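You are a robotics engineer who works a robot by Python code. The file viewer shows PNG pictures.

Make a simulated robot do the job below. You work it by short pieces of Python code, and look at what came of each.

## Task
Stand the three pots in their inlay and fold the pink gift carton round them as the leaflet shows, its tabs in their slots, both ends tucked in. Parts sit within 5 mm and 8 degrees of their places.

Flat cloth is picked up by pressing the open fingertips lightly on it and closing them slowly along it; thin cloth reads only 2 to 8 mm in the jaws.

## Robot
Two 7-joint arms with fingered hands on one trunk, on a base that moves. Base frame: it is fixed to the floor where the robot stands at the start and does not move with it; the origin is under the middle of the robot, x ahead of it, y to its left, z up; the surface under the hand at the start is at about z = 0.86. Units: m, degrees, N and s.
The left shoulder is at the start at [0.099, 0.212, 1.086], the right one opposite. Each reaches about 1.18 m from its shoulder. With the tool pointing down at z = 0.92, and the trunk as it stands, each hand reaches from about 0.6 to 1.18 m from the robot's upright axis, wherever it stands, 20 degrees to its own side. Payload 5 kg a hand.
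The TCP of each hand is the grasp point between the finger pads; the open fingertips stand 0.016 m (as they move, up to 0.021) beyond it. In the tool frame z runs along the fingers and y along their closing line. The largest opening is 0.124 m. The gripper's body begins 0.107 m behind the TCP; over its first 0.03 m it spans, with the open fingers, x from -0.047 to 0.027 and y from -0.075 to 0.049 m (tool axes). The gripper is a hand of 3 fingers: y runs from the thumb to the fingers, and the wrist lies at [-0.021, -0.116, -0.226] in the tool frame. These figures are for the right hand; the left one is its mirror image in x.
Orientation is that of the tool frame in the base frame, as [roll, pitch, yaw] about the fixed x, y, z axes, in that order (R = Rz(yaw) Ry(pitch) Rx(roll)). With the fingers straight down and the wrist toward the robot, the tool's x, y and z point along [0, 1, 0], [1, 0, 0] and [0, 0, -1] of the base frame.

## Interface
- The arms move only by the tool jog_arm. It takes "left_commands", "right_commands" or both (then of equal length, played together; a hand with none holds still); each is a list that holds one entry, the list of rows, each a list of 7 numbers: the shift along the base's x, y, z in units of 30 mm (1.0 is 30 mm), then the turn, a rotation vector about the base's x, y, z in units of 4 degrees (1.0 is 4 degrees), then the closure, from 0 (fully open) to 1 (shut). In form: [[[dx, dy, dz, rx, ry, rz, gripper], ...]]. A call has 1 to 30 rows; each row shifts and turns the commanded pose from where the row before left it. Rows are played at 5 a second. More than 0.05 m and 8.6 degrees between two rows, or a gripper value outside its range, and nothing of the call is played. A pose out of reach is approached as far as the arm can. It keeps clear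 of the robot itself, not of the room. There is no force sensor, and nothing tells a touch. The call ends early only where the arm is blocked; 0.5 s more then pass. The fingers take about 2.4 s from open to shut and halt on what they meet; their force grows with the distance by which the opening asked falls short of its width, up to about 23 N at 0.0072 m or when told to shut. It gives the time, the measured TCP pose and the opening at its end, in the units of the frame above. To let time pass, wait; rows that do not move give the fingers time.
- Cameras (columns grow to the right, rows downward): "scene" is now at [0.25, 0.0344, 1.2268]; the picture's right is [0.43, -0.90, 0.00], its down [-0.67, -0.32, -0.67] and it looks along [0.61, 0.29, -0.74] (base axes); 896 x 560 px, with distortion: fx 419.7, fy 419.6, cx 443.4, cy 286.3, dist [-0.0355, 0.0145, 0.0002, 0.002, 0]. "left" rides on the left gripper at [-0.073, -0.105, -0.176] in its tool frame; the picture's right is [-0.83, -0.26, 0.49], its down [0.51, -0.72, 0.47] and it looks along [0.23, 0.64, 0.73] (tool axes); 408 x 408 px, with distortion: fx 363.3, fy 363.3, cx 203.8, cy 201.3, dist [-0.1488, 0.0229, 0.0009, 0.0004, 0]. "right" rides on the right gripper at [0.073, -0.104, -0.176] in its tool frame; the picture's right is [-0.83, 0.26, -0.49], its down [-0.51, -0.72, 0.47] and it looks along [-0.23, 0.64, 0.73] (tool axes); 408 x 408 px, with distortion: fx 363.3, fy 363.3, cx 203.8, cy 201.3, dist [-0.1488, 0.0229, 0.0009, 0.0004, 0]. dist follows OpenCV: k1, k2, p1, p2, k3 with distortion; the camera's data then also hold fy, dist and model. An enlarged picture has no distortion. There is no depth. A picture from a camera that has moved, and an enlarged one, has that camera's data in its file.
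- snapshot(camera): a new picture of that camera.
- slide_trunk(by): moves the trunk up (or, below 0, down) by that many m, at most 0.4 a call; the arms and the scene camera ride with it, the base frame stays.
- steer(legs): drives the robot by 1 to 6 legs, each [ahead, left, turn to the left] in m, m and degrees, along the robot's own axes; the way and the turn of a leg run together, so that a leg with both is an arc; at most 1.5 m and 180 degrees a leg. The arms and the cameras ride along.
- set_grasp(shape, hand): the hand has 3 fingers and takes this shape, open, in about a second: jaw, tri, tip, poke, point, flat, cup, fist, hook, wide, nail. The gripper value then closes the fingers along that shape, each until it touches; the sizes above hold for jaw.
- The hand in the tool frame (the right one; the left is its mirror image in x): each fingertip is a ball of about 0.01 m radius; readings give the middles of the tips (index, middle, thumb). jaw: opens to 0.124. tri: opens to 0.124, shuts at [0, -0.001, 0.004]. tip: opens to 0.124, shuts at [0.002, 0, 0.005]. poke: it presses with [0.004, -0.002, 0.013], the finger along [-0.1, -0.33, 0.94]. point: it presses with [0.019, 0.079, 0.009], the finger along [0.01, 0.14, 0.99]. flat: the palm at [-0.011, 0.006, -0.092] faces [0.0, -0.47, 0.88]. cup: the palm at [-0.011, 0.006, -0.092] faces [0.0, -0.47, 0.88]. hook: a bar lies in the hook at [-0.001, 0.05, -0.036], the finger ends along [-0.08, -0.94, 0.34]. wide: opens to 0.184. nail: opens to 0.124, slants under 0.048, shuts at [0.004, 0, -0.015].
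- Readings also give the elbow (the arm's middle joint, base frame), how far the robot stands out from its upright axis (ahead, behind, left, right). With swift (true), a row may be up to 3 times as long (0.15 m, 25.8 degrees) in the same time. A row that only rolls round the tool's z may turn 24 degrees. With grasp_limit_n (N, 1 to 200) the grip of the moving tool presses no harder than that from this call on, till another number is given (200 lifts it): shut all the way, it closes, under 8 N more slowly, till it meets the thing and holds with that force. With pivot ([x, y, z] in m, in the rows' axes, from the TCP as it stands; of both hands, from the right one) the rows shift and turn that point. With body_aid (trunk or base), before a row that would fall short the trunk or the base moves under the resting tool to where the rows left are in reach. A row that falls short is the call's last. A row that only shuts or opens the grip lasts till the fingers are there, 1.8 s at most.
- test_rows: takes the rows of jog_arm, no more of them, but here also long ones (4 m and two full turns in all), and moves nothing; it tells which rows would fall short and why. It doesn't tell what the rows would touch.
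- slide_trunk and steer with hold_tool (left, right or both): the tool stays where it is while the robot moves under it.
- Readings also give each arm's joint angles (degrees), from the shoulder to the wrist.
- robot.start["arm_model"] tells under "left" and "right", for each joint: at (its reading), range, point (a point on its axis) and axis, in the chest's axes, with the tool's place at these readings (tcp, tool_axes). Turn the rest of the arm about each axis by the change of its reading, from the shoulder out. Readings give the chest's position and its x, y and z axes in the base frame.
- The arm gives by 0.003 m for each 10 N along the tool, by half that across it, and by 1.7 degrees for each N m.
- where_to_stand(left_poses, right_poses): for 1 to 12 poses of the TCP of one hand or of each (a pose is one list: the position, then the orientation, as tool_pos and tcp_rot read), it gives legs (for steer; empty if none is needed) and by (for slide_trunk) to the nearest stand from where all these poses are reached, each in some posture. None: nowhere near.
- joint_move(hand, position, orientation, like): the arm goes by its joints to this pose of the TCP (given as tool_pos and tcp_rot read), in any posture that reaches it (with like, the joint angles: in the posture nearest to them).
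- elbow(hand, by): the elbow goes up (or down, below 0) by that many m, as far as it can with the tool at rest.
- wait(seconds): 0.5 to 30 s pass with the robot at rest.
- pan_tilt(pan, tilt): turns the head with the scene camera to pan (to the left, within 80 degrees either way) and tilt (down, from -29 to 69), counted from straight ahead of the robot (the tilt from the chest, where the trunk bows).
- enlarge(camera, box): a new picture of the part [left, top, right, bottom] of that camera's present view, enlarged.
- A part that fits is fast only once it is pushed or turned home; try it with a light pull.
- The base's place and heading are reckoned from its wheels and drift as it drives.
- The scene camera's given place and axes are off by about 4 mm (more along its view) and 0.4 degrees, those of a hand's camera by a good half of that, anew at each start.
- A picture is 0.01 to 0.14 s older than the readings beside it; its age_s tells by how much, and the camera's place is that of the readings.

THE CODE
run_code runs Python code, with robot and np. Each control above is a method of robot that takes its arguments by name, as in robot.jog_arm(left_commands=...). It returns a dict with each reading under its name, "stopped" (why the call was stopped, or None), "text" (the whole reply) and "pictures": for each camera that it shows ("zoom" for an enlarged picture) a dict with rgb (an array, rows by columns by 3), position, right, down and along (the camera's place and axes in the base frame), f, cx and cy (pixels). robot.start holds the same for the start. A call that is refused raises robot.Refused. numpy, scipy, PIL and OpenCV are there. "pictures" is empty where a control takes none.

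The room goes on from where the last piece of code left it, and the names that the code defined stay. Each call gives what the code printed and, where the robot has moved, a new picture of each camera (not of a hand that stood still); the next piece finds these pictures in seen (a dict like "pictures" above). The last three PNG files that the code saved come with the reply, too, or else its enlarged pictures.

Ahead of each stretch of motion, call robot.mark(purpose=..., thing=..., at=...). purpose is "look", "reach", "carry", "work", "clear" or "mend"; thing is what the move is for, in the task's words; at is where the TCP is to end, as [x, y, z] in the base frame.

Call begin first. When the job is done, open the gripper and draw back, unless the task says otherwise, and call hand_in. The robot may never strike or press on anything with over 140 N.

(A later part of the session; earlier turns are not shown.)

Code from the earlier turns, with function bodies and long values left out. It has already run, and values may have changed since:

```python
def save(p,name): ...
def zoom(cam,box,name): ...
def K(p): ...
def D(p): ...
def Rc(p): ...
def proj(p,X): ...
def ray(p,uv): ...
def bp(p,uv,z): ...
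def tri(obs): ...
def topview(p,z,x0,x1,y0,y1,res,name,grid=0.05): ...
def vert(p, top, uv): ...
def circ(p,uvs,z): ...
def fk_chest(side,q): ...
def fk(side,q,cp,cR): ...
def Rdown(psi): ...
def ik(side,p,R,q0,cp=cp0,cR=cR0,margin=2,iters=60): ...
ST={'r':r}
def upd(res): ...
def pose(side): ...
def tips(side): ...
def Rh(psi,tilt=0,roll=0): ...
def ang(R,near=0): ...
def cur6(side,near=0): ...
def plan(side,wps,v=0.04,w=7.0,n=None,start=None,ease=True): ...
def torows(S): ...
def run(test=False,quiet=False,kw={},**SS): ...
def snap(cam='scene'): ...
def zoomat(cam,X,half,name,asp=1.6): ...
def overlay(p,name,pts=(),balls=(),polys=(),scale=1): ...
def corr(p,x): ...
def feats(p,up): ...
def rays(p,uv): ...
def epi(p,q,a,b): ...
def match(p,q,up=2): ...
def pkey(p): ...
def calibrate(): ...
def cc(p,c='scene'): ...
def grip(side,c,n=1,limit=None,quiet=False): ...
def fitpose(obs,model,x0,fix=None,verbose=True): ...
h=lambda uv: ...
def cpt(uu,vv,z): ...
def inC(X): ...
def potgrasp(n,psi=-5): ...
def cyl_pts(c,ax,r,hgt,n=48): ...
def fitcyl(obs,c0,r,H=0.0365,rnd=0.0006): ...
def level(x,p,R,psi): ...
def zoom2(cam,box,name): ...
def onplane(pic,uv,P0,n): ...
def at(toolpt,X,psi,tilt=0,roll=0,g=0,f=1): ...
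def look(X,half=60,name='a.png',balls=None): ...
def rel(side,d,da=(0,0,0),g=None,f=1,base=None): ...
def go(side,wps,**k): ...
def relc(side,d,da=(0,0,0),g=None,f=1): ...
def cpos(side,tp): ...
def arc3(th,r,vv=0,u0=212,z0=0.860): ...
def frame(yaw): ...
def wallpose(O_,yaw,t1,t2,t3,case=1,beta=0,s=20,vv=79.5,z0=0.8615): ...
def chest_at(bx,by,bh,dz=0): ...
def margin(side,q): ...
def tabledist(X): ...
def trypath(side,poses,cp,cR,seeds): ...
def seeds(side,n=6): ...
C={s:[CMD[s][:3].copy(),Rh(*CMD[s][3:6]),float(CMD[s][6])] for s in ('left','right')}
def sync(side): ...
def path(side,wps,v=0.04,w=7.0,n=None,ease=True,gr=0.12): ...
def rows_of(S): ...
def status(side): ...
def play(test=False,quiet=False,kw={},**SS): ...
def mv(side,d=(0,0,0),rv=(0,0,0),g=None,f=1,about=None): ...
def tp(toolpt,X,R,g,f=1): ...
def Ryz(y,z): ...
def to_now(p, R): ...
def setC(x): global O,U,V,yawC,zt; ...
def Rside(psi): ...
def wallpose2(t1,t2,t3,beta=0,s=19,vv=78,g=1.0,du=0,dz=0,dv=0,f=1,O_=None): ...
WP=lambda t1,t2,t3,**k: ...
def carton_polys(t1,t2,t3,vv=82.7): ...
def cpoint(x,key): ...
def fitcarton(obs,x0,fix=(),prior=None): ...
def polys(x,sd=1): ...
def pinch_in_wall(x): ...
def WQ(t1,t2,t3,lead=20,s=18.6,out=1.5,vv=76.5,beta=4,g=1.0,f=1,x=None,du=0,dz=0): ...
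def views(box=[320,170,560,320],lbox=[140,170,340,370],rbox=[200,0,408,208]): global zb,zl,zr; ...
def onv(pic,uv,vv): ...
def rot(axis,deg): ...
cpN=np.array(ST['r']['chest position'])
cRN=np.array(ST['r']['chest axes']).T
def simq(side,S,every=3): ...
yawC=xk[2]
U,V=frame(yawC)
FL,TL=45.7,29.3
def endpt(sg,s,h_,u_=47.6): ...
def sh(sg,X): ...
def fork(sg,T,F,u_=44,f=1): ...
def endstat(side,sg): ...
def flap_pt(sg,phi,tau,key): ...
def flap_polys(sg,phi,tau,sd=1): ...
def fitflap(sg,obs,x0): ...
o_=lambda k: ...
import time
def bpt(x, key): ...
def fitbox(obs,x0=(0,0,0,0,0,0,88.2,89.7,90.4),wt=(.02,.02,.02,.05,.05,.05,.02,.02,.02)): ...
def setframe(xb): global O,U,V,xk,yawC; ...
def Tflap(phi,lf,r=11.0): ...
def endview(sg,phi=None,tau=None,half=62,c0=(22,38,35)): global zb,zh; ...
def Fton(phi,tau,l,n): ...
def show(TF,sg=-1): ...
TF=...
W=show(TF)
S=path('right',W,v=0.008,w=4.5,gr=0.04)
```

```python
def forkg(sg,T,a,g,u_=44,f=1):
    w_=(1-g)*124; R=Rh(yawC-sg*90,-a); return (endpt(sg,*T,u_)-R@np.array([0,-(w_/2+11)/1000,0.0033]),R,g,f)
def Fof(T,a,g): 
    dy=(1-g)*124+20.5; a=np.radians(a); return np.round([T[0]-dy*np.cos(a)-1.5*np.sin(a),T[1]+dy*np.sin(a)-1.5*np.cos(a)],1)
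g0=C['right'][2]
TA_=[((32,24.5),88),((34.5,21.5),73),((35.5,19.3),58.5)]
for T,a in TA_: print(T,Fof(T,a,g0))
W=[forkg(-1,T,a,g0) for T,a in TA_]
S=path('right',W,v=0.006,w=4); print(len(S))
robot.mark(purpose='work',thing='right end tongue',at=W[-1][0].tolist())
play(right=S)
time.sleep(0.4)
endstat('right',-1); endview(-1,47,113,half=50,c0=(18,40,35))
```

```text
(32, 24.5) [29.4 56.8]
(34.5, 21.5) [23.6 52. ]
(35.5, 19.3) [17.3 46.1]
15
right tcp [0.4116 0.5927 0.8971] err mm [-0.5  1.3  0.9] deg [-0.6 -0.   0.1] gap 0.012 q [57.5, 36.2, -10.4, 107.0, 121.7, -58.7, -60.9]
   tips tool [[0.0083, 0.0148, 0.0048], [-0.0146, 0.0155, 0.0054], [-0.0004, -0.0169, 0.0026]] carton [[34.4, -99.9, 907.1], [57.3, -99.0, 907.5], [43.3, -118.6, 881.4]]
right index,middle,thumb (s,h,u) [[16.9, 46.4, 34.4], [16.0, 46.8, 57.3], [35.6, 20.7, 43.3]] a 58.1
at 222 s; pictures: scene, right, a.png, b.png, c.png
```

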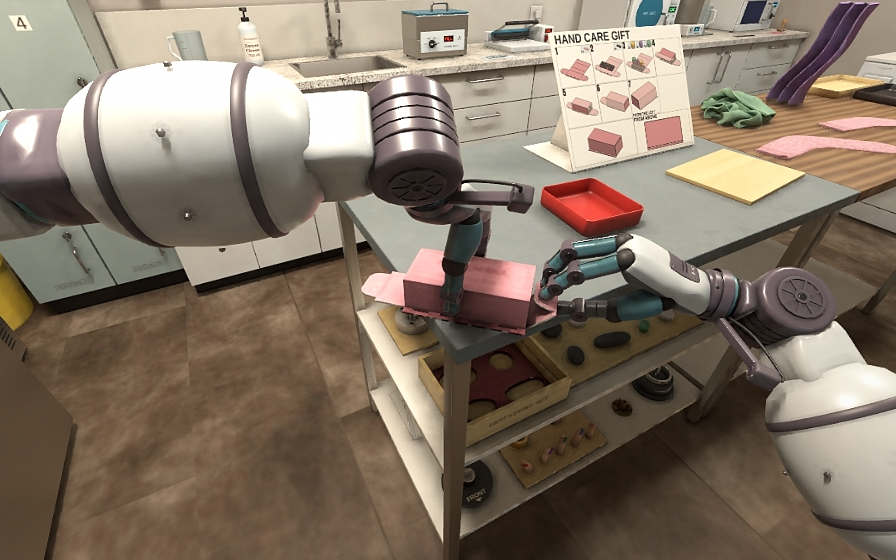

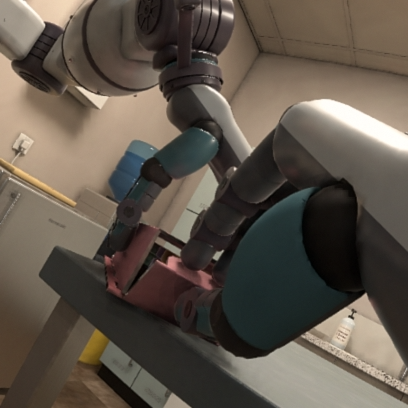

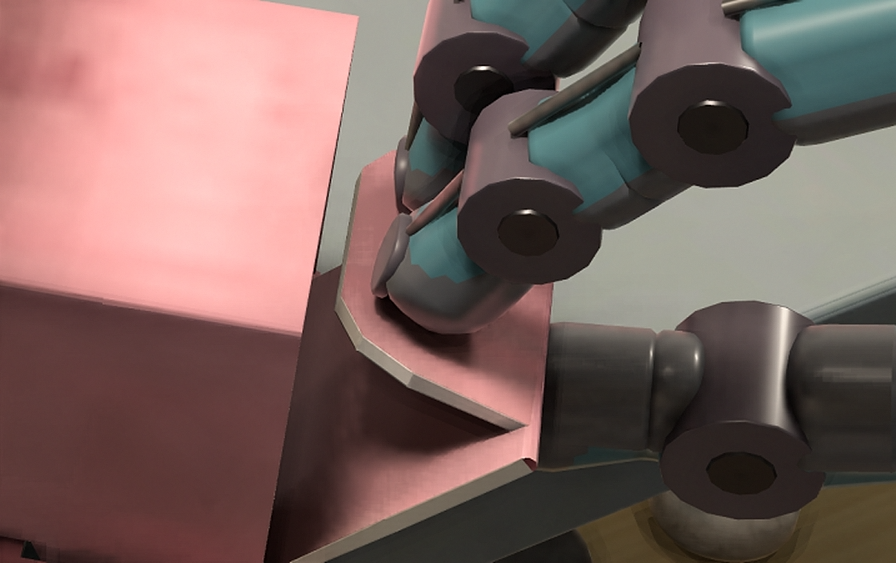

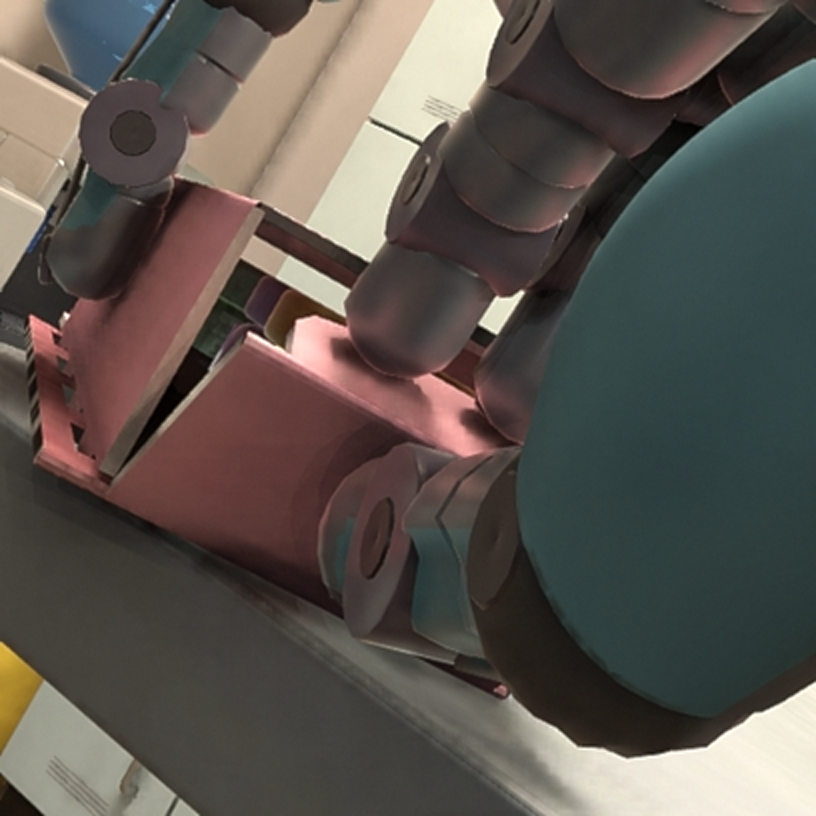

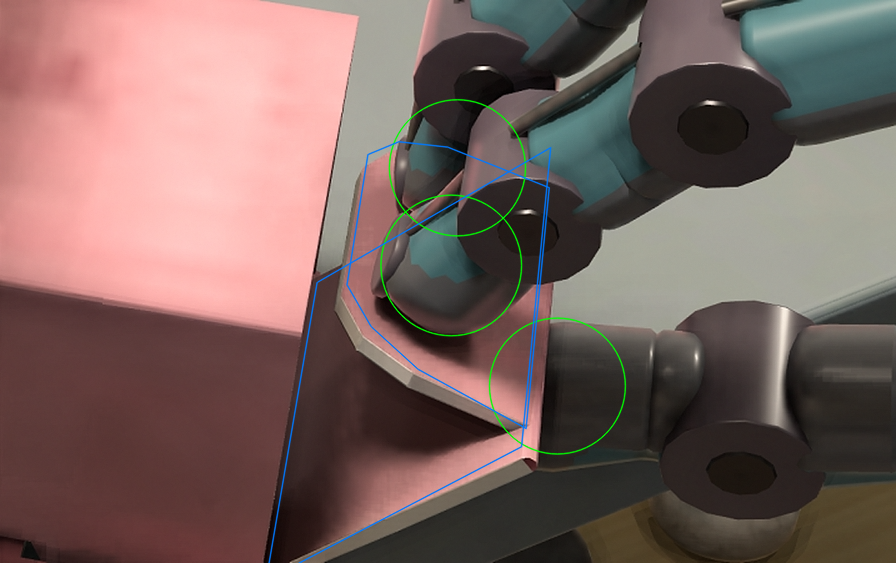

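```python
W=show([((29.5,22),(15,48.3)),((22.8,24.3),(12.5,50))])
S=path('right',W,v=0.003,w=2.5,gr=0.02); print(len(S))
robot.mark(purpose='work',thing='right end tongue',at=W[-1][0].tolist())
play(right=S)
time.sleep(0.5)
endstat('right',-1); endview(-1,60,113,half=50,c0=(15,38,35))
```

```text
[29.5 22. ] [15.  48.3] a 64.0 g 0.923 d 30.0
[22.8 24.3] [12.5 50. ] a 71.3 g 0.942 d 27.7
9
right tcp [0.4172 0.5966 0.9026] err mm [-0.4 -0.8  2.7] deg [-0.2  0.  -0.3] gap 0.0104 q [53.5, 27.9, -5.5, 104.4, 128.3, -59.8, -68.8]
   tips tool [[0.0082, 0.0123, 0.0035], [-0.0148, 0.0142, 0.0036], [0.0001, -0.0135, 0.0031]] carton [[36.1, -97.8, 913.1], [59.1, -97.2, 914.9], [44.2, -106.6, 888.8]]
right index,middle,thumb (s,h,u) [[14.8, 52.4, 36.1], [14.2, 54.2, 59.1], [23.6, 28.1, 44.2]] a 71.1
at 224 s; pictures: scene, right, a.png, b.png, c.png
```

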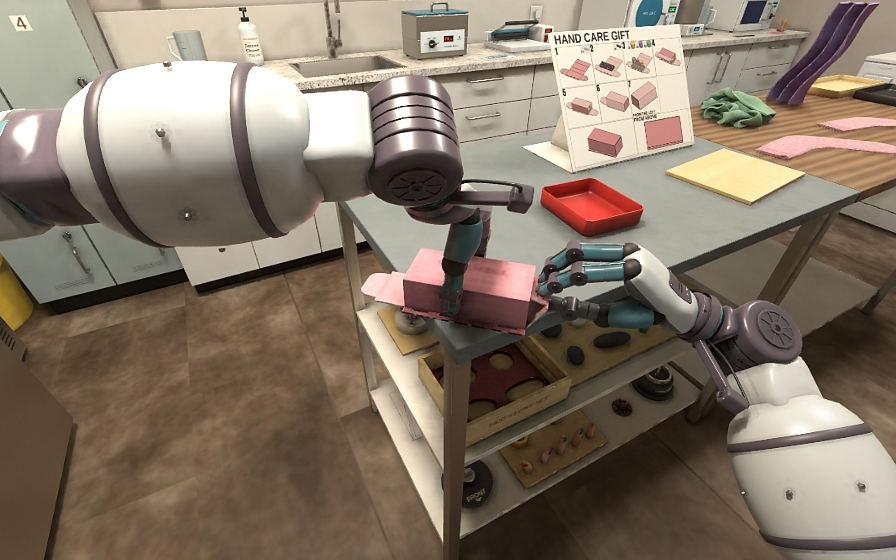

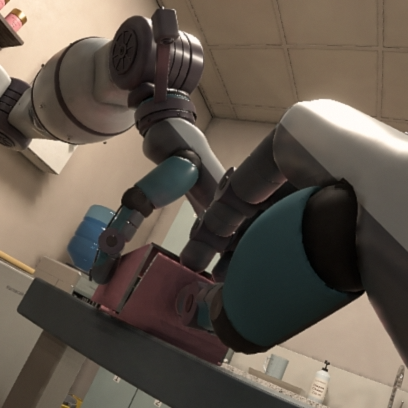

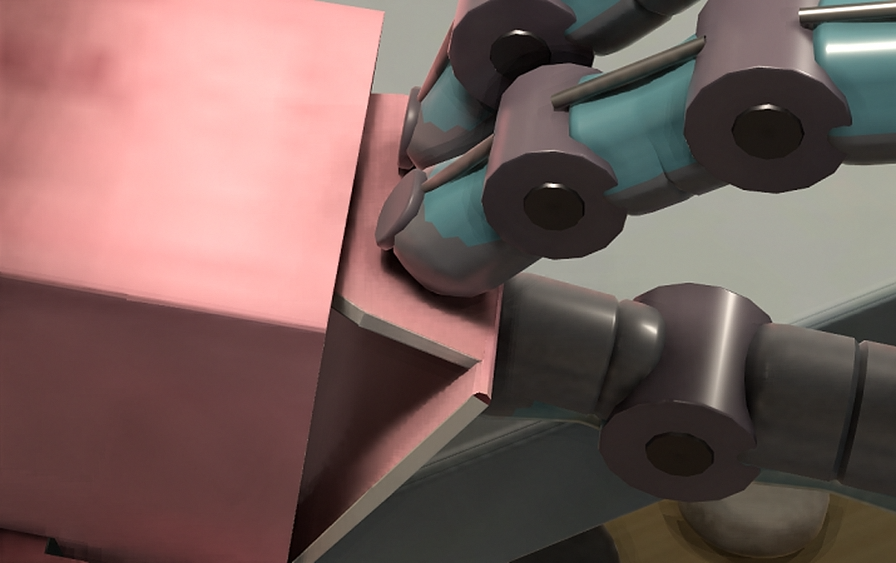

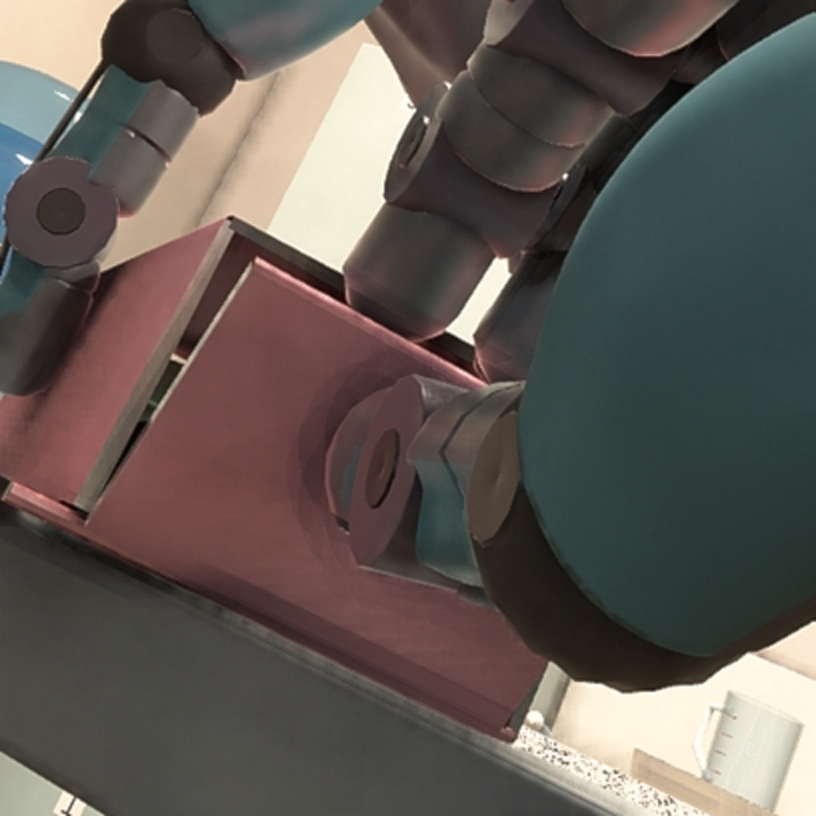

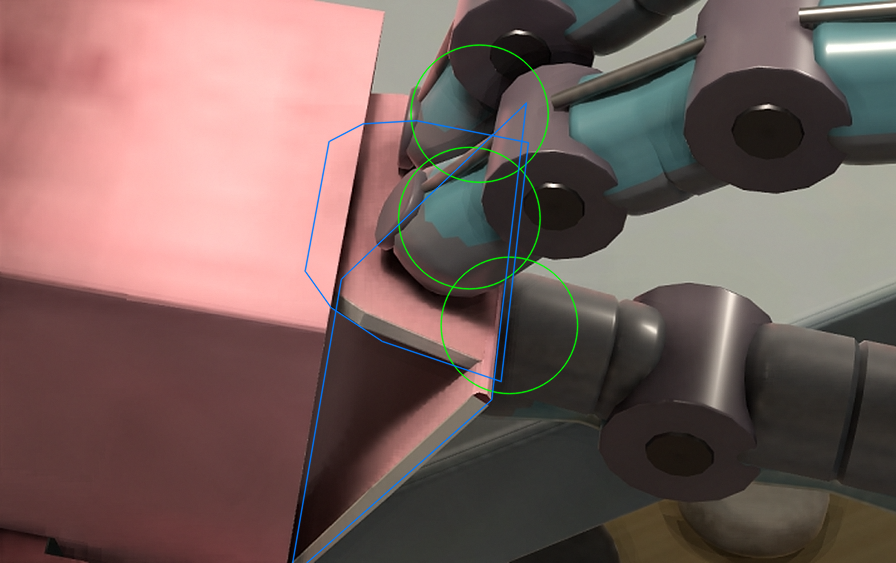

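```python
W=show([((19.5,29),(11.5,62)),((13.5,32),(1,68)),((7,33),(-10,67))])
S=path('right',W,v=0.004,w=3,gr=0.02); print(len(S))
robot.mark(purpose='work',thing='right end flap',at=W[-1][0].tolist())
play(right=S)
time.sleep(0.5)
endstat('right',-1); status('left'); endview(-1,90,90,half=55,c0=(5,30,35))
```

```text
[19.5 29. ] [11.5 62. ] a 78.9 g 0.892 d 34.0
[13.5 32. ] [ 1 68] a 73.1 g 0.858 d 38.1
[ 7 33] [-10  67] a 65.7 g 0.859 d 38.0
11
right tcp [0.4293 0.6115 0.9134] err mm [-1.5 -0.2  0.3] deg [-0.3 -0.  -0. ] gap 0.0175 q [57.2, 31.1, -9.6, 106.4, 123.9, -57.0, -63.3]
   tips tool [[0.008, 0.0161, 0.0037], [-0.0158, 0.0182, 0.0044], [0.0003, -0.0187, 0.0027]] carton [[35.0, -76.0, 926.5], [58.8, -74.5, 928.2], [42.8, -91.3, 895.3]]
right index,middle,thumb (s,h,u) [[-7.0, 65.8, 35.0], [-8.5, 67.5, 58.8], [8.3, 34.6, 42.8]] a 65.5
left tcp [0.506  0.6787 0.8927] err mm [2.6 2.1 2.2] deg [0.1 0.1 0.3] gap 0.0752 q [129.4, 37.9, -89.4, 116.2, 59.6, -75.8, 68.2]
   tips tool [[-0.0078, 0.0424, 0.0047], [0.0155, 0.043, 0.0043], [0.0014, -0.0521, 0.0043]] carton [[95.8, 6.2, 887.9], [97.2, 29.4, 888.3], [1.7, 18.6, 888.5]]
at 226 s; pictures: scene, right, a.png, b.png, c.png
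```

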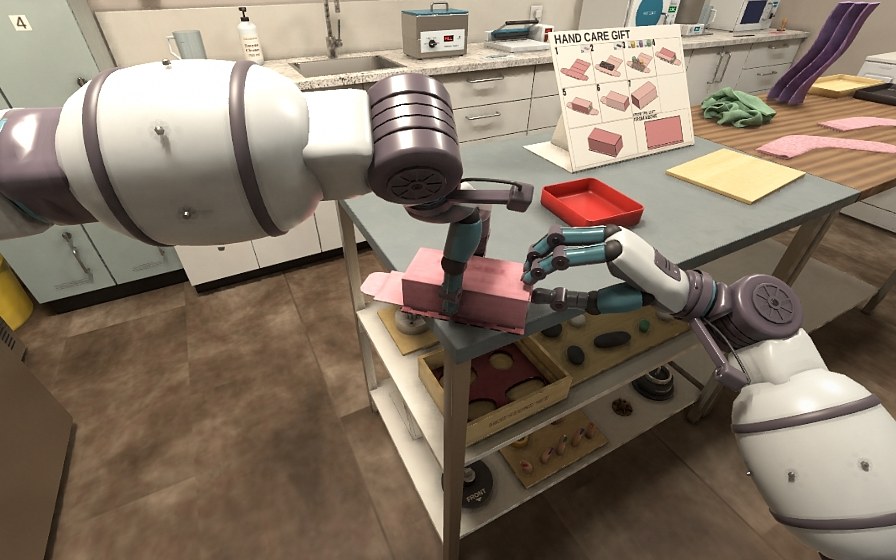

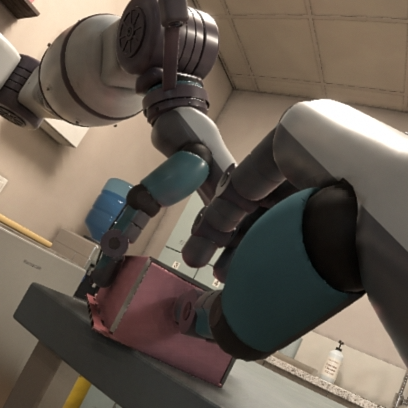

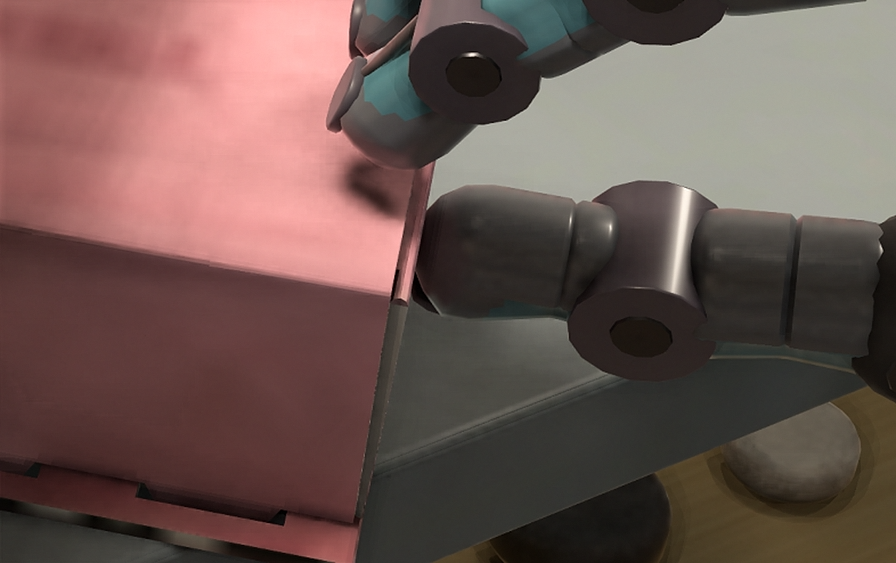

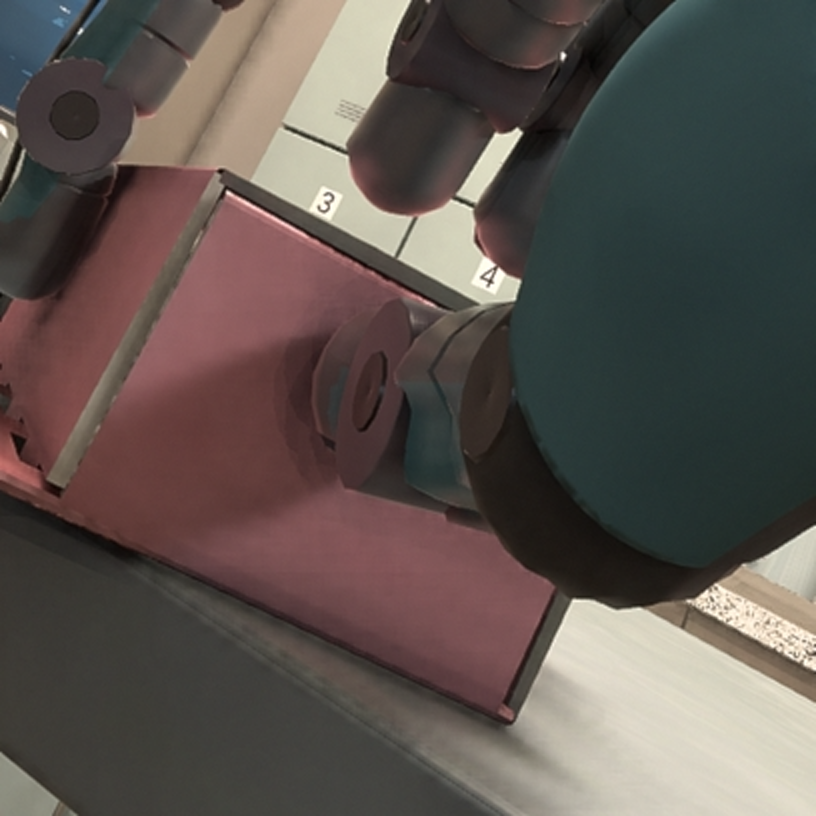

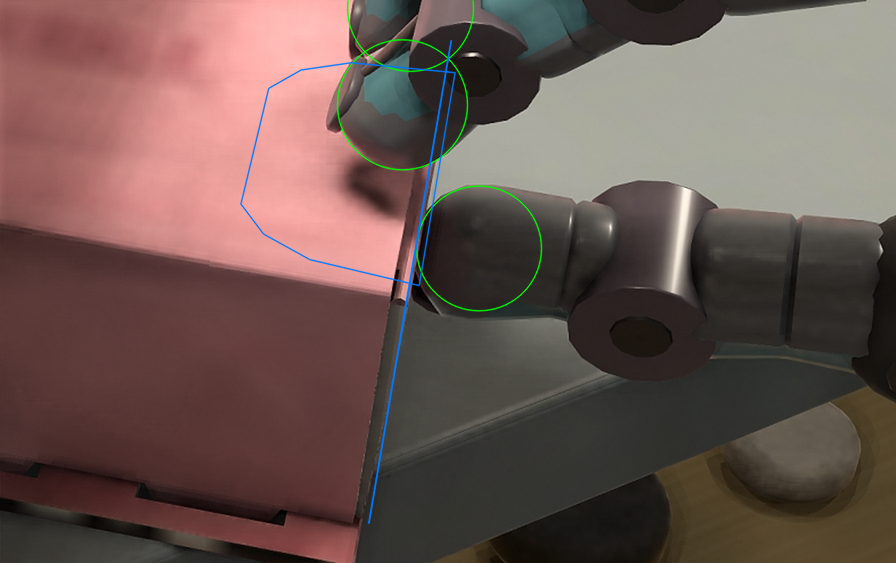

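```python
p0,R0,g0=C['right']
S=path('right',[(p0+0.0025*V+np.array([0,0,-0.001]),R0,g0)],n=3)
robot.mark(purpose='work',thing='right end flap',at=S[-1][0].tolist())
play(right=S)
time.sleep(0.5)
endstat('right',-1); status('left'); endview(-1,None,None,half=55,c0=(5,30,35))
```

```text
right tcp [0.4299 0.6134 0.9126] err mm [-2.6 -0.1  0.5] deg [-0.4  0.2 -0. ] gap 0.0168 q [57.2, 30.9, -9.8, 106.4, 123.7, -56.9, -63.3]
   tips tool [[0.008, 0.0161, 0.0037], [-0.0149, 0.0173, 0.0043], [0.0, -0.0169, 0.0032]] carton [[34.2, -74.1, 925.7], [57.1, -73.1, 926.5], [42.2, -88.4, 895.9]]
right index,middle,thumb (s,h,u) [[-8.9, 65.0, 34.2], [-9.9, 65.8, 57.1], [5.4, 35.2, 42.2]] a 65.3
left tcp [0.5061 0.6787 0.8926] err mm [2.7 2.1 2.1] deg [0.1 0.1 0.3] gap 0.0751 q [129.4, 37.9, -89.4, 116.2, 59.6, -75.8, 68.1]
   tips tool [[-0.0078, 0.0424, 0.0047], [0.0155, 0.043, 0.0043], [0.0014, -0.0521, 0.0043]] carton [[95.9, 6.2, 887.8], [97.3, 29.5, 888.2], [1.8, 18.6, 888.4]]
at 227 s; pictures: scene, a.png, b.png
```

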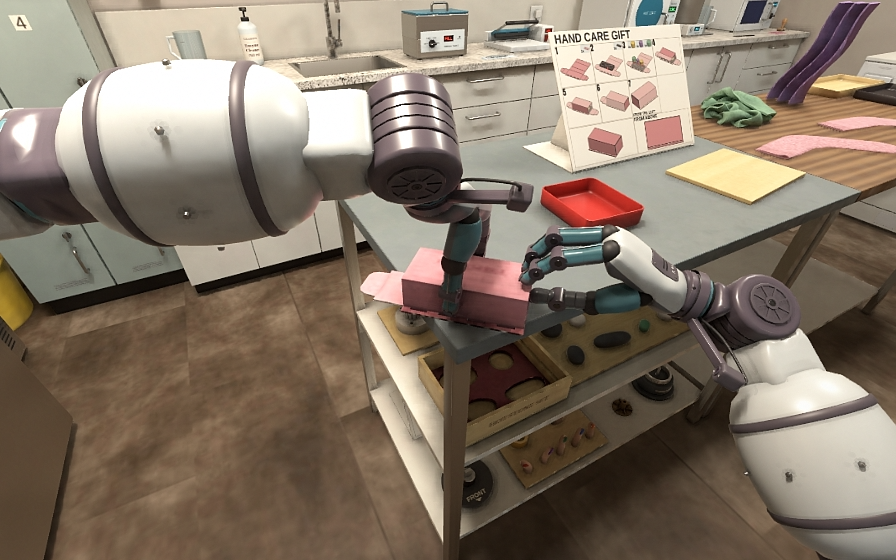

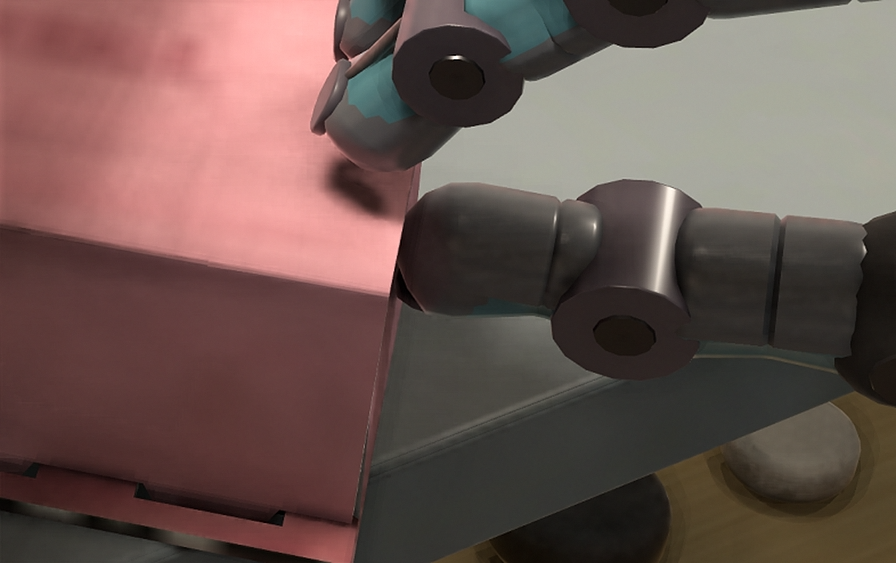

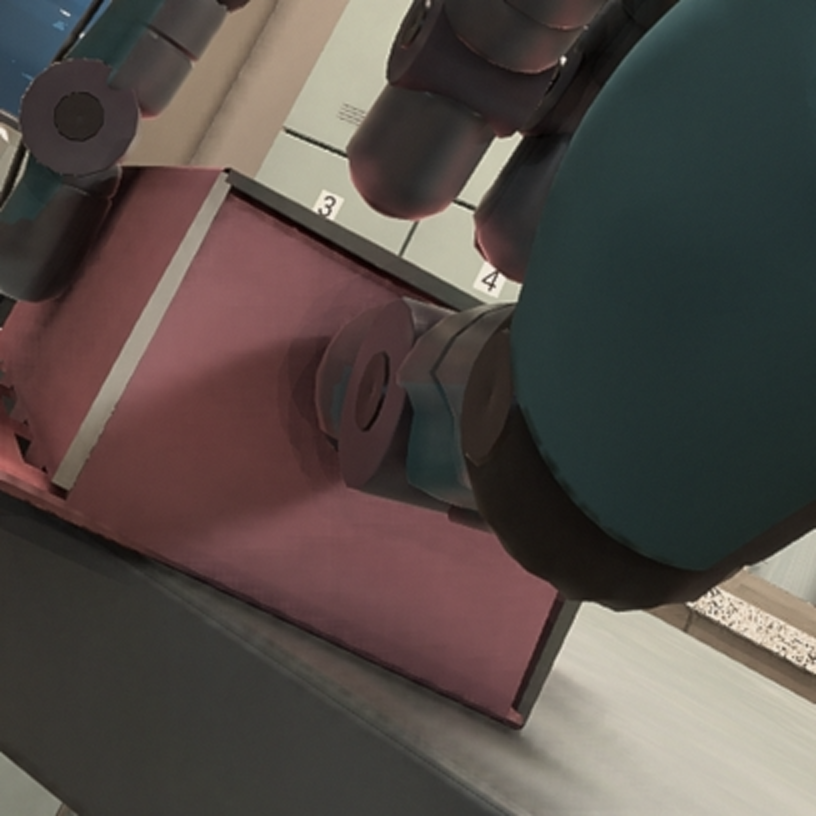

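```python
p0,R0,g0=C['right']
S=path('right',[(p0-0.022*V+np.array([0,0,0.006]),R0,g0)],v=0.007)
robot.mark(purpose='clear',thing='right end flap',at=S[-1][0].tolist())
play(right=S)
time.sleep(1.0)
endstat('right',-1); status('left'); endview(-1,None,None,half=55,c0=(5,30,35))
zs=cc(zoomat('scene',cpt(40,0,0.885),90,'d.png'))
```

```text
right tcp [0.4158 0.5989 0.9182] err mm [-1.7  1.6  0.1] deg [-0.1 -0.1 -0. ] gap 0.0165 q [56.4, 32.5, -8.2, 106.6, 125.8, -57.7, -63.6]
   tips tool [[0.0081, 0.0176, 0.005], [-0.0148, 0.0177, 0.0054], [0.0, -0.0195, 0.0044]] carton [[33.5, -92.6, 932.2], [56.4, -92.2, 932.2], [41.7, -108.4, 898.6]]
right index,middle,thumb (s,h,u) [[9.6, 71.5, 33.5], [9.2, 71.5, 56.4], [25.4, 37.9, 41.7]] a 65.7
left tcp [0.504  0.6786 0.891 ] err mm [0.6 2.  0.5] deg [-0.1  0.1  0.2] gap 0.0738 q [129.2, 37.9, -89.5, 116.2, 59.4, -75.6, 68.2]
   tips tool [[-0.0078, 0.0424, 0.0047], [0.0155, 0.043, 0.0043], [0.0, -0.0514, 0.0036]] carton [[94.4, 4.7, 886.3], [95.9, 27.9, 886.7], [1.0, 15.8, 887.4]]
at 228 s; pictures: scene, right, a.png, b.png, d.png
```

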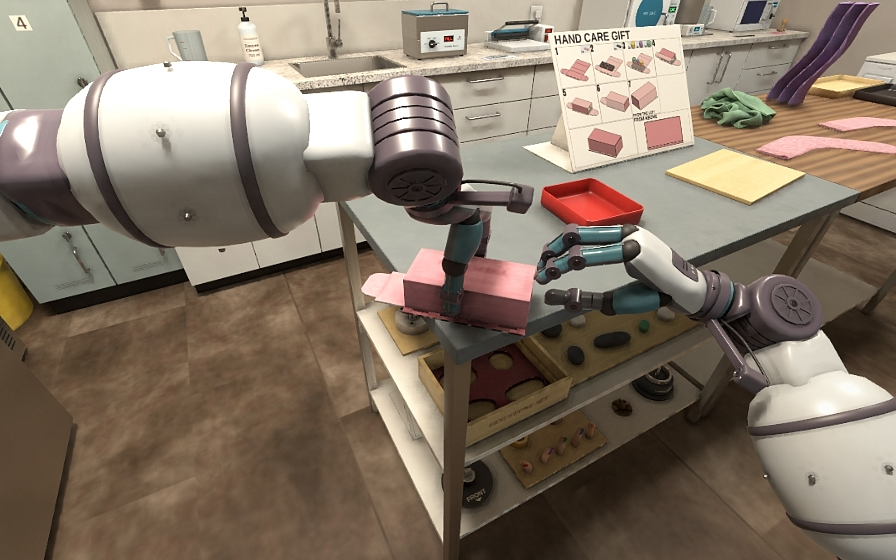

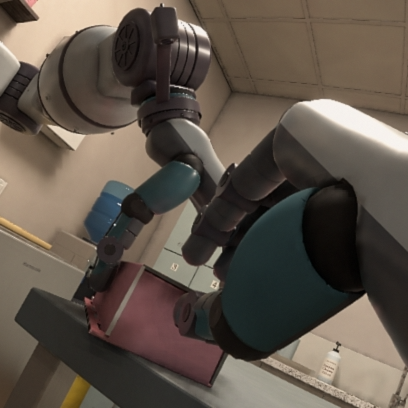

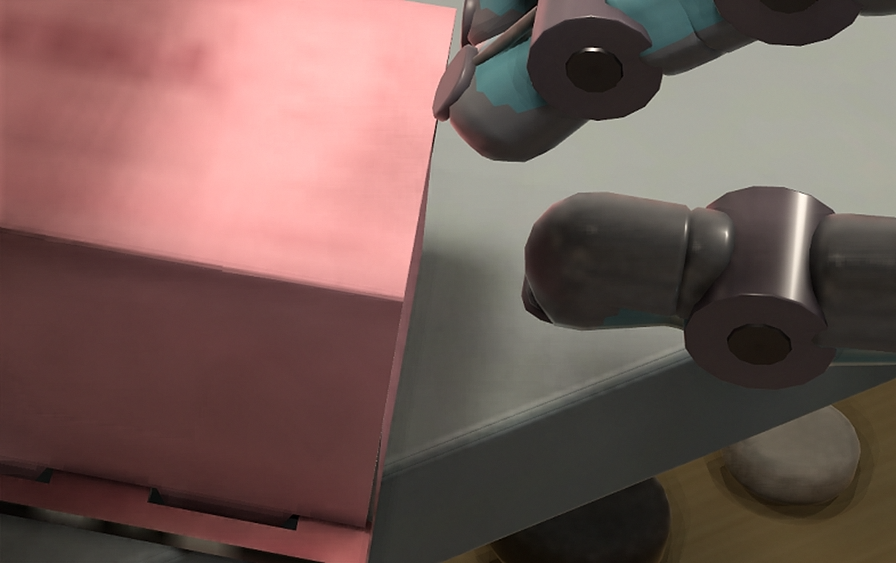

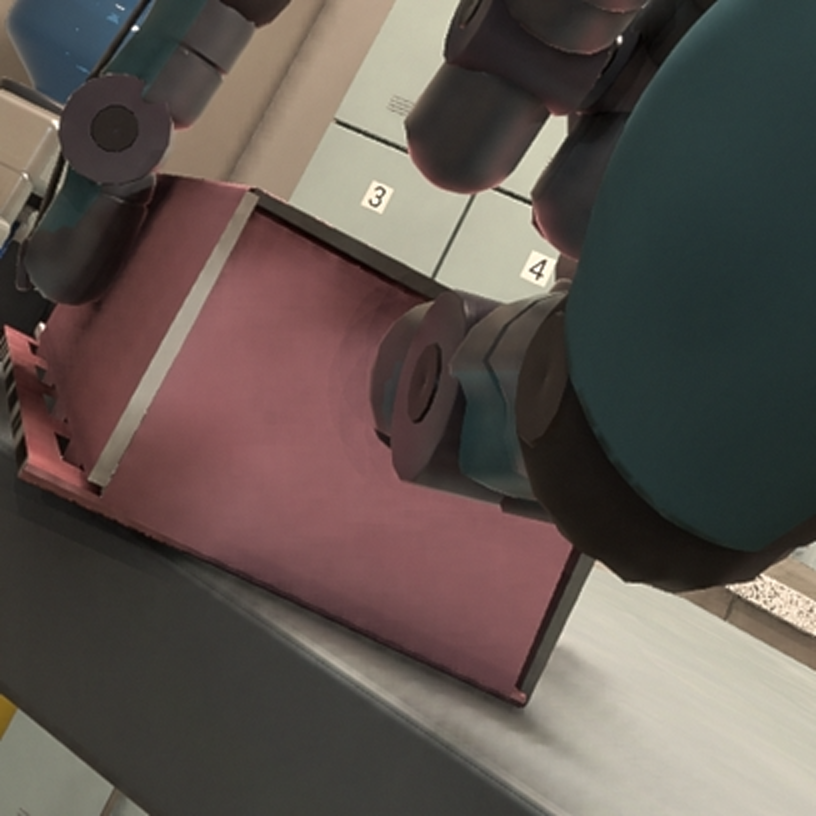

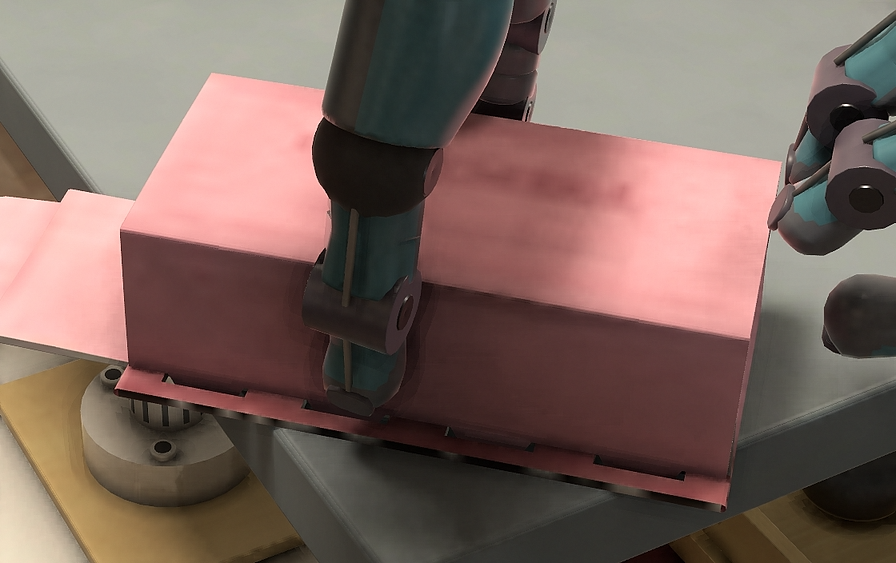

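```python
W=show([((25,26),(-6,71)),((19,23),(-21,66)),((18,17),(-23,59.5)),((18,12),(-23,54))])
W[-1]=W[-1][:3]+(0.5,)
gg=W[1][2]
S=path('right',W,v=0.006,w=3,gr=0.035); print(len(S))
robot.mark(purpose='reach',thing='carton lid',at=W[-1][0].tolist())
play(right=S)
time.sleep(0.5)
endstat('right',-1); status('left'); endview(-1,None,None,half=55,c0=(0,30,35))
zs=cc(zoomat('scene',cpt(40,0,0.885),90,'d.png'))
```

```text
[25 26] [-6 71] a 57.0 g 0.725 d 54.6
[19 23] [-21  66] a 48.5 g 0.692 d 58.7
[18 17] [-23.   59.5] a 47.5 g 0.689 d 59.1
[18 12] [-23  54] a 47.2 g 0.692 d 58.7
13
right tcp [0.4309 0.6141 0.9019] err mm [-1.2  1.   4.9] deg [-0.3 -0.7  0.3] gap 0.0394 q [65.3, 39.9, -18.7, 109.1, 112.5, -57.3, -50.7]
   tips tool [[0.0084, 0.0291, 0.0048], [-0.0167, 0.031, 0.005], [0.0008, -0.0303, 0.0042]] carton [[33.7, -59.8, 920.0], [58.8, -58.3, 921.5], [42.0, -100.4, 876.7]]
right index,middle,thumb (s,h,u) [[-23.2, 59.3, 33.7], [-24.7, 60.8, 58.8], [17.4, 16.0, 42.0]] a 47.4
left tcp [0.5039 0.6788 0.891 ] err mm [0.5 2.2 0.5] deg [-0.1  0.1  0.2] gap 0.0737 q [129.2, 37.9, -89.5, 116.2, 59.3, -75.6, 68.2]
   tips tool [[-0.0078, 0.0424, 0.0047], [0.0155, 0.043, 0.0043], [0.0, -0.0514, 0.0036]] carton [[94.2, 4.7, 886.3], [95.6, 28.0, 886.7], [0.8, 15.9, 887.4]]
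at 231 s; pictures: scene, right, a.png, b.png, d.png
```

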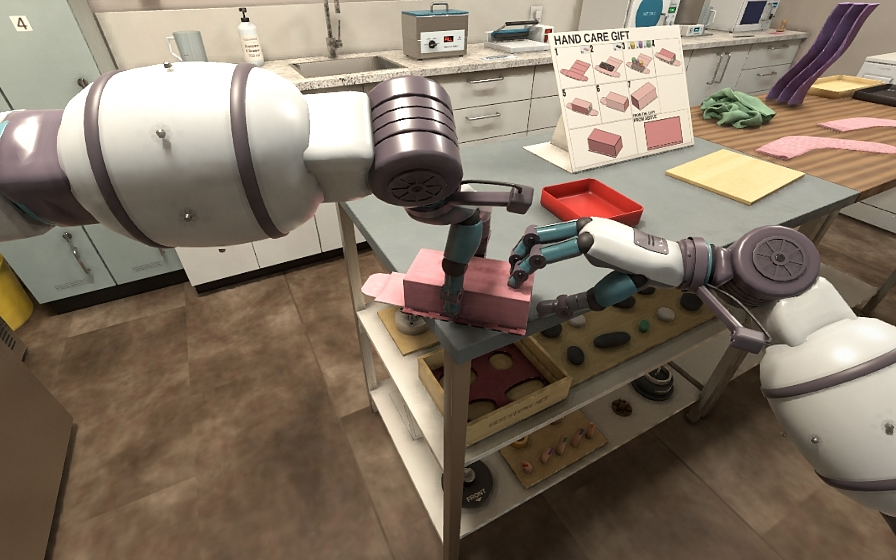

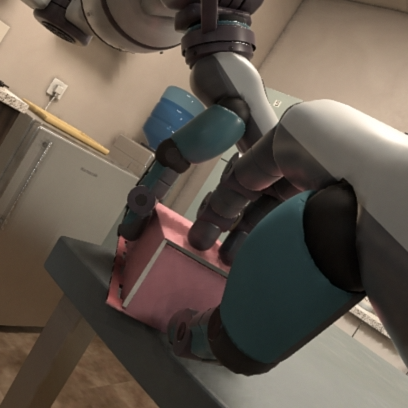

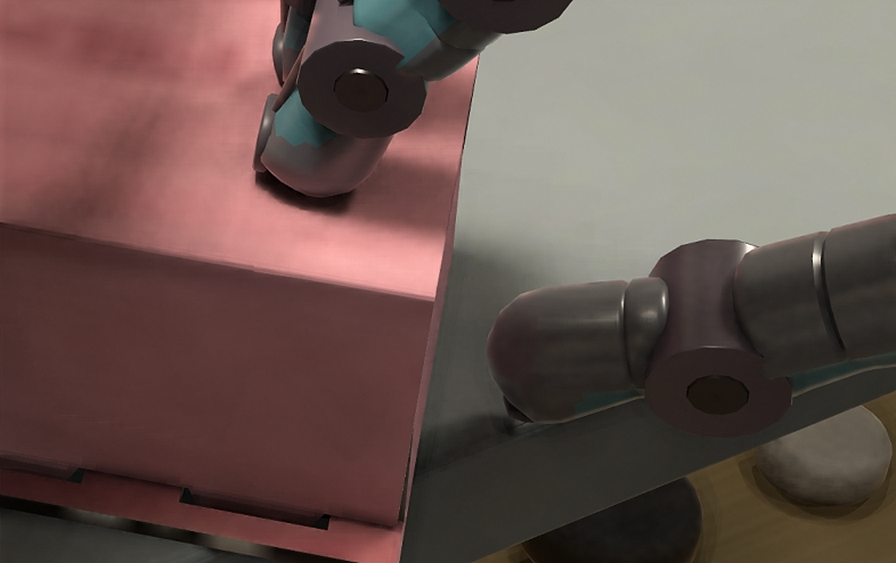

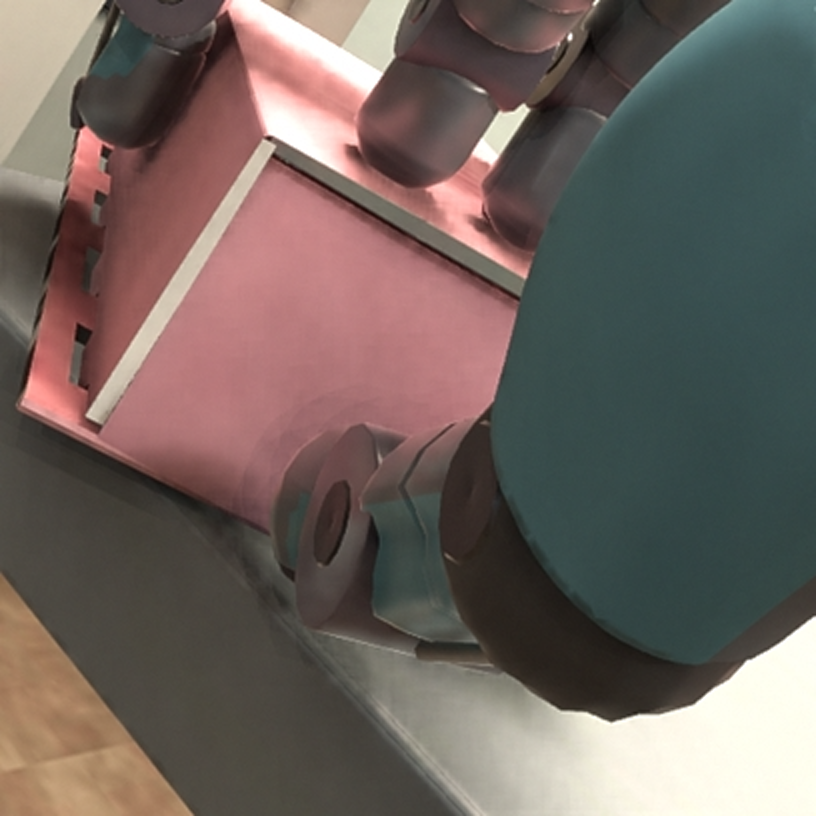

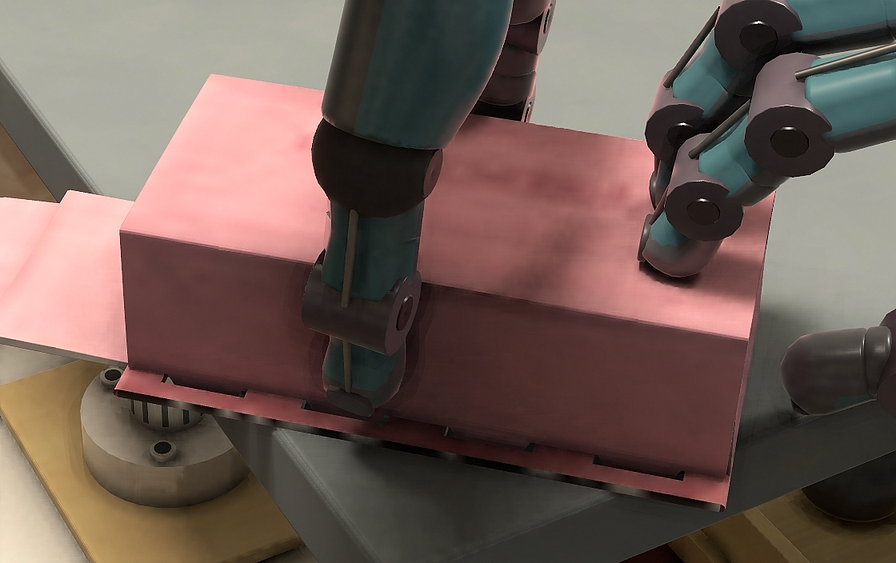

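```python
print(endpt(1,72,-15,44),endpt(1,39,-15,44))
pL,RL,gL=C['left']
Wl=[(pL,RL,0.15),(pL+np.array([0,0,0.065]),RL,0.15),(endpt(1,60,95,46),Rh(yawC-55,-25),0.45)]+show([((95,-8),(50,38)),((72,-15),(35,16)),((61,5),(36.5,11.5)),((72,23),(41,49)),((46,20.5),(17.5,46.5)),((39,-15.5),(-7,66)),((39,13),(-8,58)),((30.5,27),(36.5,59)),((35.5,19.3),(17.3,46)),((22.8,24.3),(12.5,50)),((5,33),(-12,67))],sg=1)
S=path('left',Wl,v=0.03,w=7,gr=0.2); print(len(S))
play(test=True,left=S)
simq('left',S,every=3)
```

```text
[0.5936 0.7878 0.8457] [0.5712 0.7636 0.8457]
[95 -8] [50 38] a 47.0 g 0.647 d 64.4
[ 72 -15] [35 16] a 41.7 g 0.776 d 48.3
[61  5] [36.5 11.5] a 18.3 g 0.961 d 25.3
[72 23] [41 49] a 42.1 g 0.839 d 40.5
[46.  20.5] [17.5 46.5] a 44.6 g 0.854 d 38.6
[ 39.  -15.5] [-7 66] a 61.5 g 0.411 d 93.6
[39 13] [-8 58] a 45.1 g 0.641 d 65.1
[30.5 27. ] [36.5 59. ] a 103.3 g 0.903 d 32.6
[35.5 19.3] [17.3 46. ] a 58.4 g 0.905 d 32.3
[22.8 24.3] [12.5 50. ] a 71.3 g 0.942 d 27.7
[ 5 33] [-12  67] a 65.7 g 0.859 d 38.0
55
54 rows: every row is in reach
left fingertips at the last pose, as now bent (base frame): [[0.525, 0.724, 0.95], [0.543, 0.709, 0.951], [0.559, 0.748, 0.864]]
0 [129.  38. -89. 116.  59. -76.  68.] 0.0
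3 [127.  38. -87. 116.  58. -77.  67.] 0.0
6 [127.  37. -85. 116.  59. -79.  66.] 0.0
9 [127.  41. -80. 117.  63. -73.  56.] 0.0
12 [121.  53. -75. 117.  74. -53.  27.] 0.0
15 [113.  60. -69. 110. 103. -44. -17.] 0.0
18 [100.  56. -57. 100. 129. -53. -53.] 0.0
21 [ 90.  46. -46.  85. 140. -74. -73.] 0.0
24 [ 92.  43. -48.  85. 130. -79. -70.] 0.0
27 [ 97.  43. -50.  87. 123. -81. -65.] 0.0
30 [ 88.  40. -39.  83. 134. -81. -70.] 0.0
33 [ 78.  32. -29.  81. 140. -81. -75.] 0.0
36 [ 82.  34. -30.  84. 131. -82. -68.] 0.0
39 [ 73.  26. -19.  79. 140. -85. -72.] 0.0
42 [ 68.  15.  -7.  74. 146. -89. -73.] 0.0
45 [ 67.  10.  -1.  73. 143. -91. -70.] 0.0
48 [ 71.  16.  -5.  77. 130. -92. -67.] 0.0
51 [ 73.  19.  -8.  80. 125. -92. -65.] 0.0
54 [ 72.  17.  -8.  83. 125. -89. -63.] 0.0
at 231 s; pictures: scene
```

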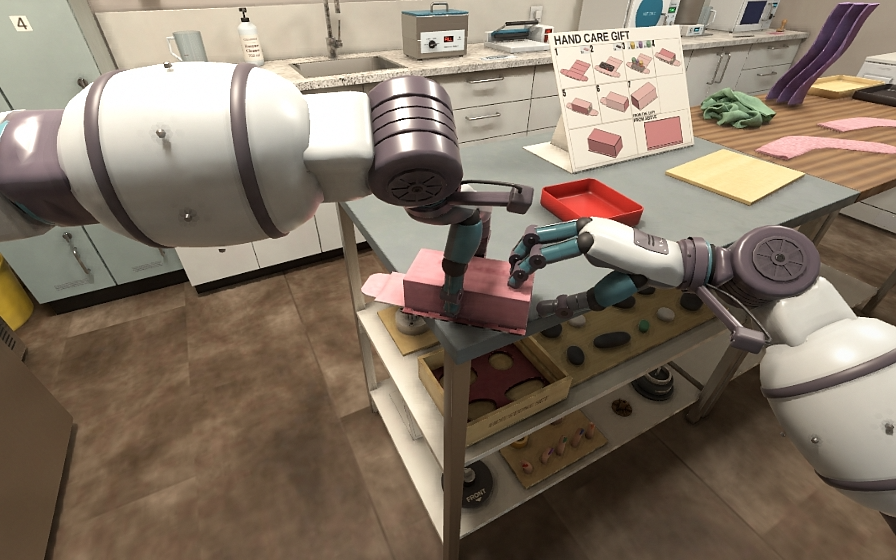

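```python
Wl=[(pL+np.array([0,0,0.05]),RL,0.2),(endpt(1,20,100,46),Rh(yawC-45,-18),0.35)]+show([((100,35),(50,76)),((96,-6),(49,38))],sg=1)
S0=[list(C['left']),[pL,RL,0.2]]
C_=list(C['left']); C['left']=[pL,RL,0.2]
S=path('left',Wl,v=0.022,w=6,gr=0.07); C['left']=C_
S=[S0[0]]+S; print(len(S))
q=np.array(ST['r']['left_joint angles'])
for i,s_ in enumerate(S):
    q,e=ik('left',s_[0],s_[1],q,cpN,cRN,margin=1,iters=15)
    w_=(1-s_[2])*0.124; tpz=[s_[0]+s_[1]@np.array(x) for x in ([-0.008,w_/2+0.01,0.005],[0.016,w_/2+0.01,0.005],[0,-w_/2-0.011,0.003])]
    if i%2==0: print(i,fk('left',q,cpN,cRN)[2][3].round(2),[sh(1,x).round().tolist() for x in tpz])
```

```text
[100  35] [50 76] a 40.7 g 0.644 d 64.7
[96 -6] [49 38] a 44.4 g 0.646 d 64.4
25
0 [0.55 1.2  1.1 ] [[-79.0, 25.0, 63.0], [-55.0, 25.0, 64.0], [-70.0, 27.0, 42.0]]
2 [0.55 1.2  1.1 ] [[-81.0, 33.0, 112.0], [-57.0, 33.0, 114.0], [-68.0, 35.0, -7.0]]
4 [0.55 1.2  1.11] [[-81.0, 71.0, 112.0], [-57.0, 71.0, 114.0], [-68.0, 73.0, -7.0]]
6 [0.55 1.23 1.1 ] [[-82.0, 86.0, 109.0], [-59.0, 86.0, 114.0], [-52.0, 81.0, -6.0]]
8 [0.54 1.28 1.09] [[-68.0, 98.0, 101.0], [-46.0, 97.0, 110.0], [-19.0, 83.0, -2.0]]
10 [0.53 1.32 1.07] [[-45.0, 106.0, 89.0], [-24.0, 105.0, 102.0], [19.0, 83.0, 3.0]]
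12 [0.52 1.35 1.05] [[-24.0, 110.0, 78.0], [-6.0, 110.0, 94.0], [49.0, 82.0, 10.0]]
14 [0.51 1.37 1.03] [[-7.0, 112.0, 66.0], [7.0, 111.0, 86.0], [68.0, 78.0, 19.0]]
16 [0.5  1.36 1.  ] [[13.0, 108.0, 56.0], [24.0, 107.0, 77.0], [84.0, 70.0, 28.0]]
18 [0.5  1.34 0.96] [[32.0, 98.0, 46.0], [39.0, 97.0, 69.0], [95.0, 60.0, 35.0]]
20 [0.5  1.31 0.93] [[46.0, 85.0, 39.0], [48.0, 84.0, 63.0], [100.0, 45.0, 41.0]]
22 [0.5  1.29 0.9 ] [[50.0, 62.0, 36.0], [50.0, 62.0, 60.0], [99.0, 20.0, 44.0]]
24 [0.49 1.28 0.87] [[48.0, 38.0, 36.0], [48.0, 38.0, 60.0], [96.0, -6.0, 44.0]]
at 231 s; pictures: none, as the robot has not moved
```

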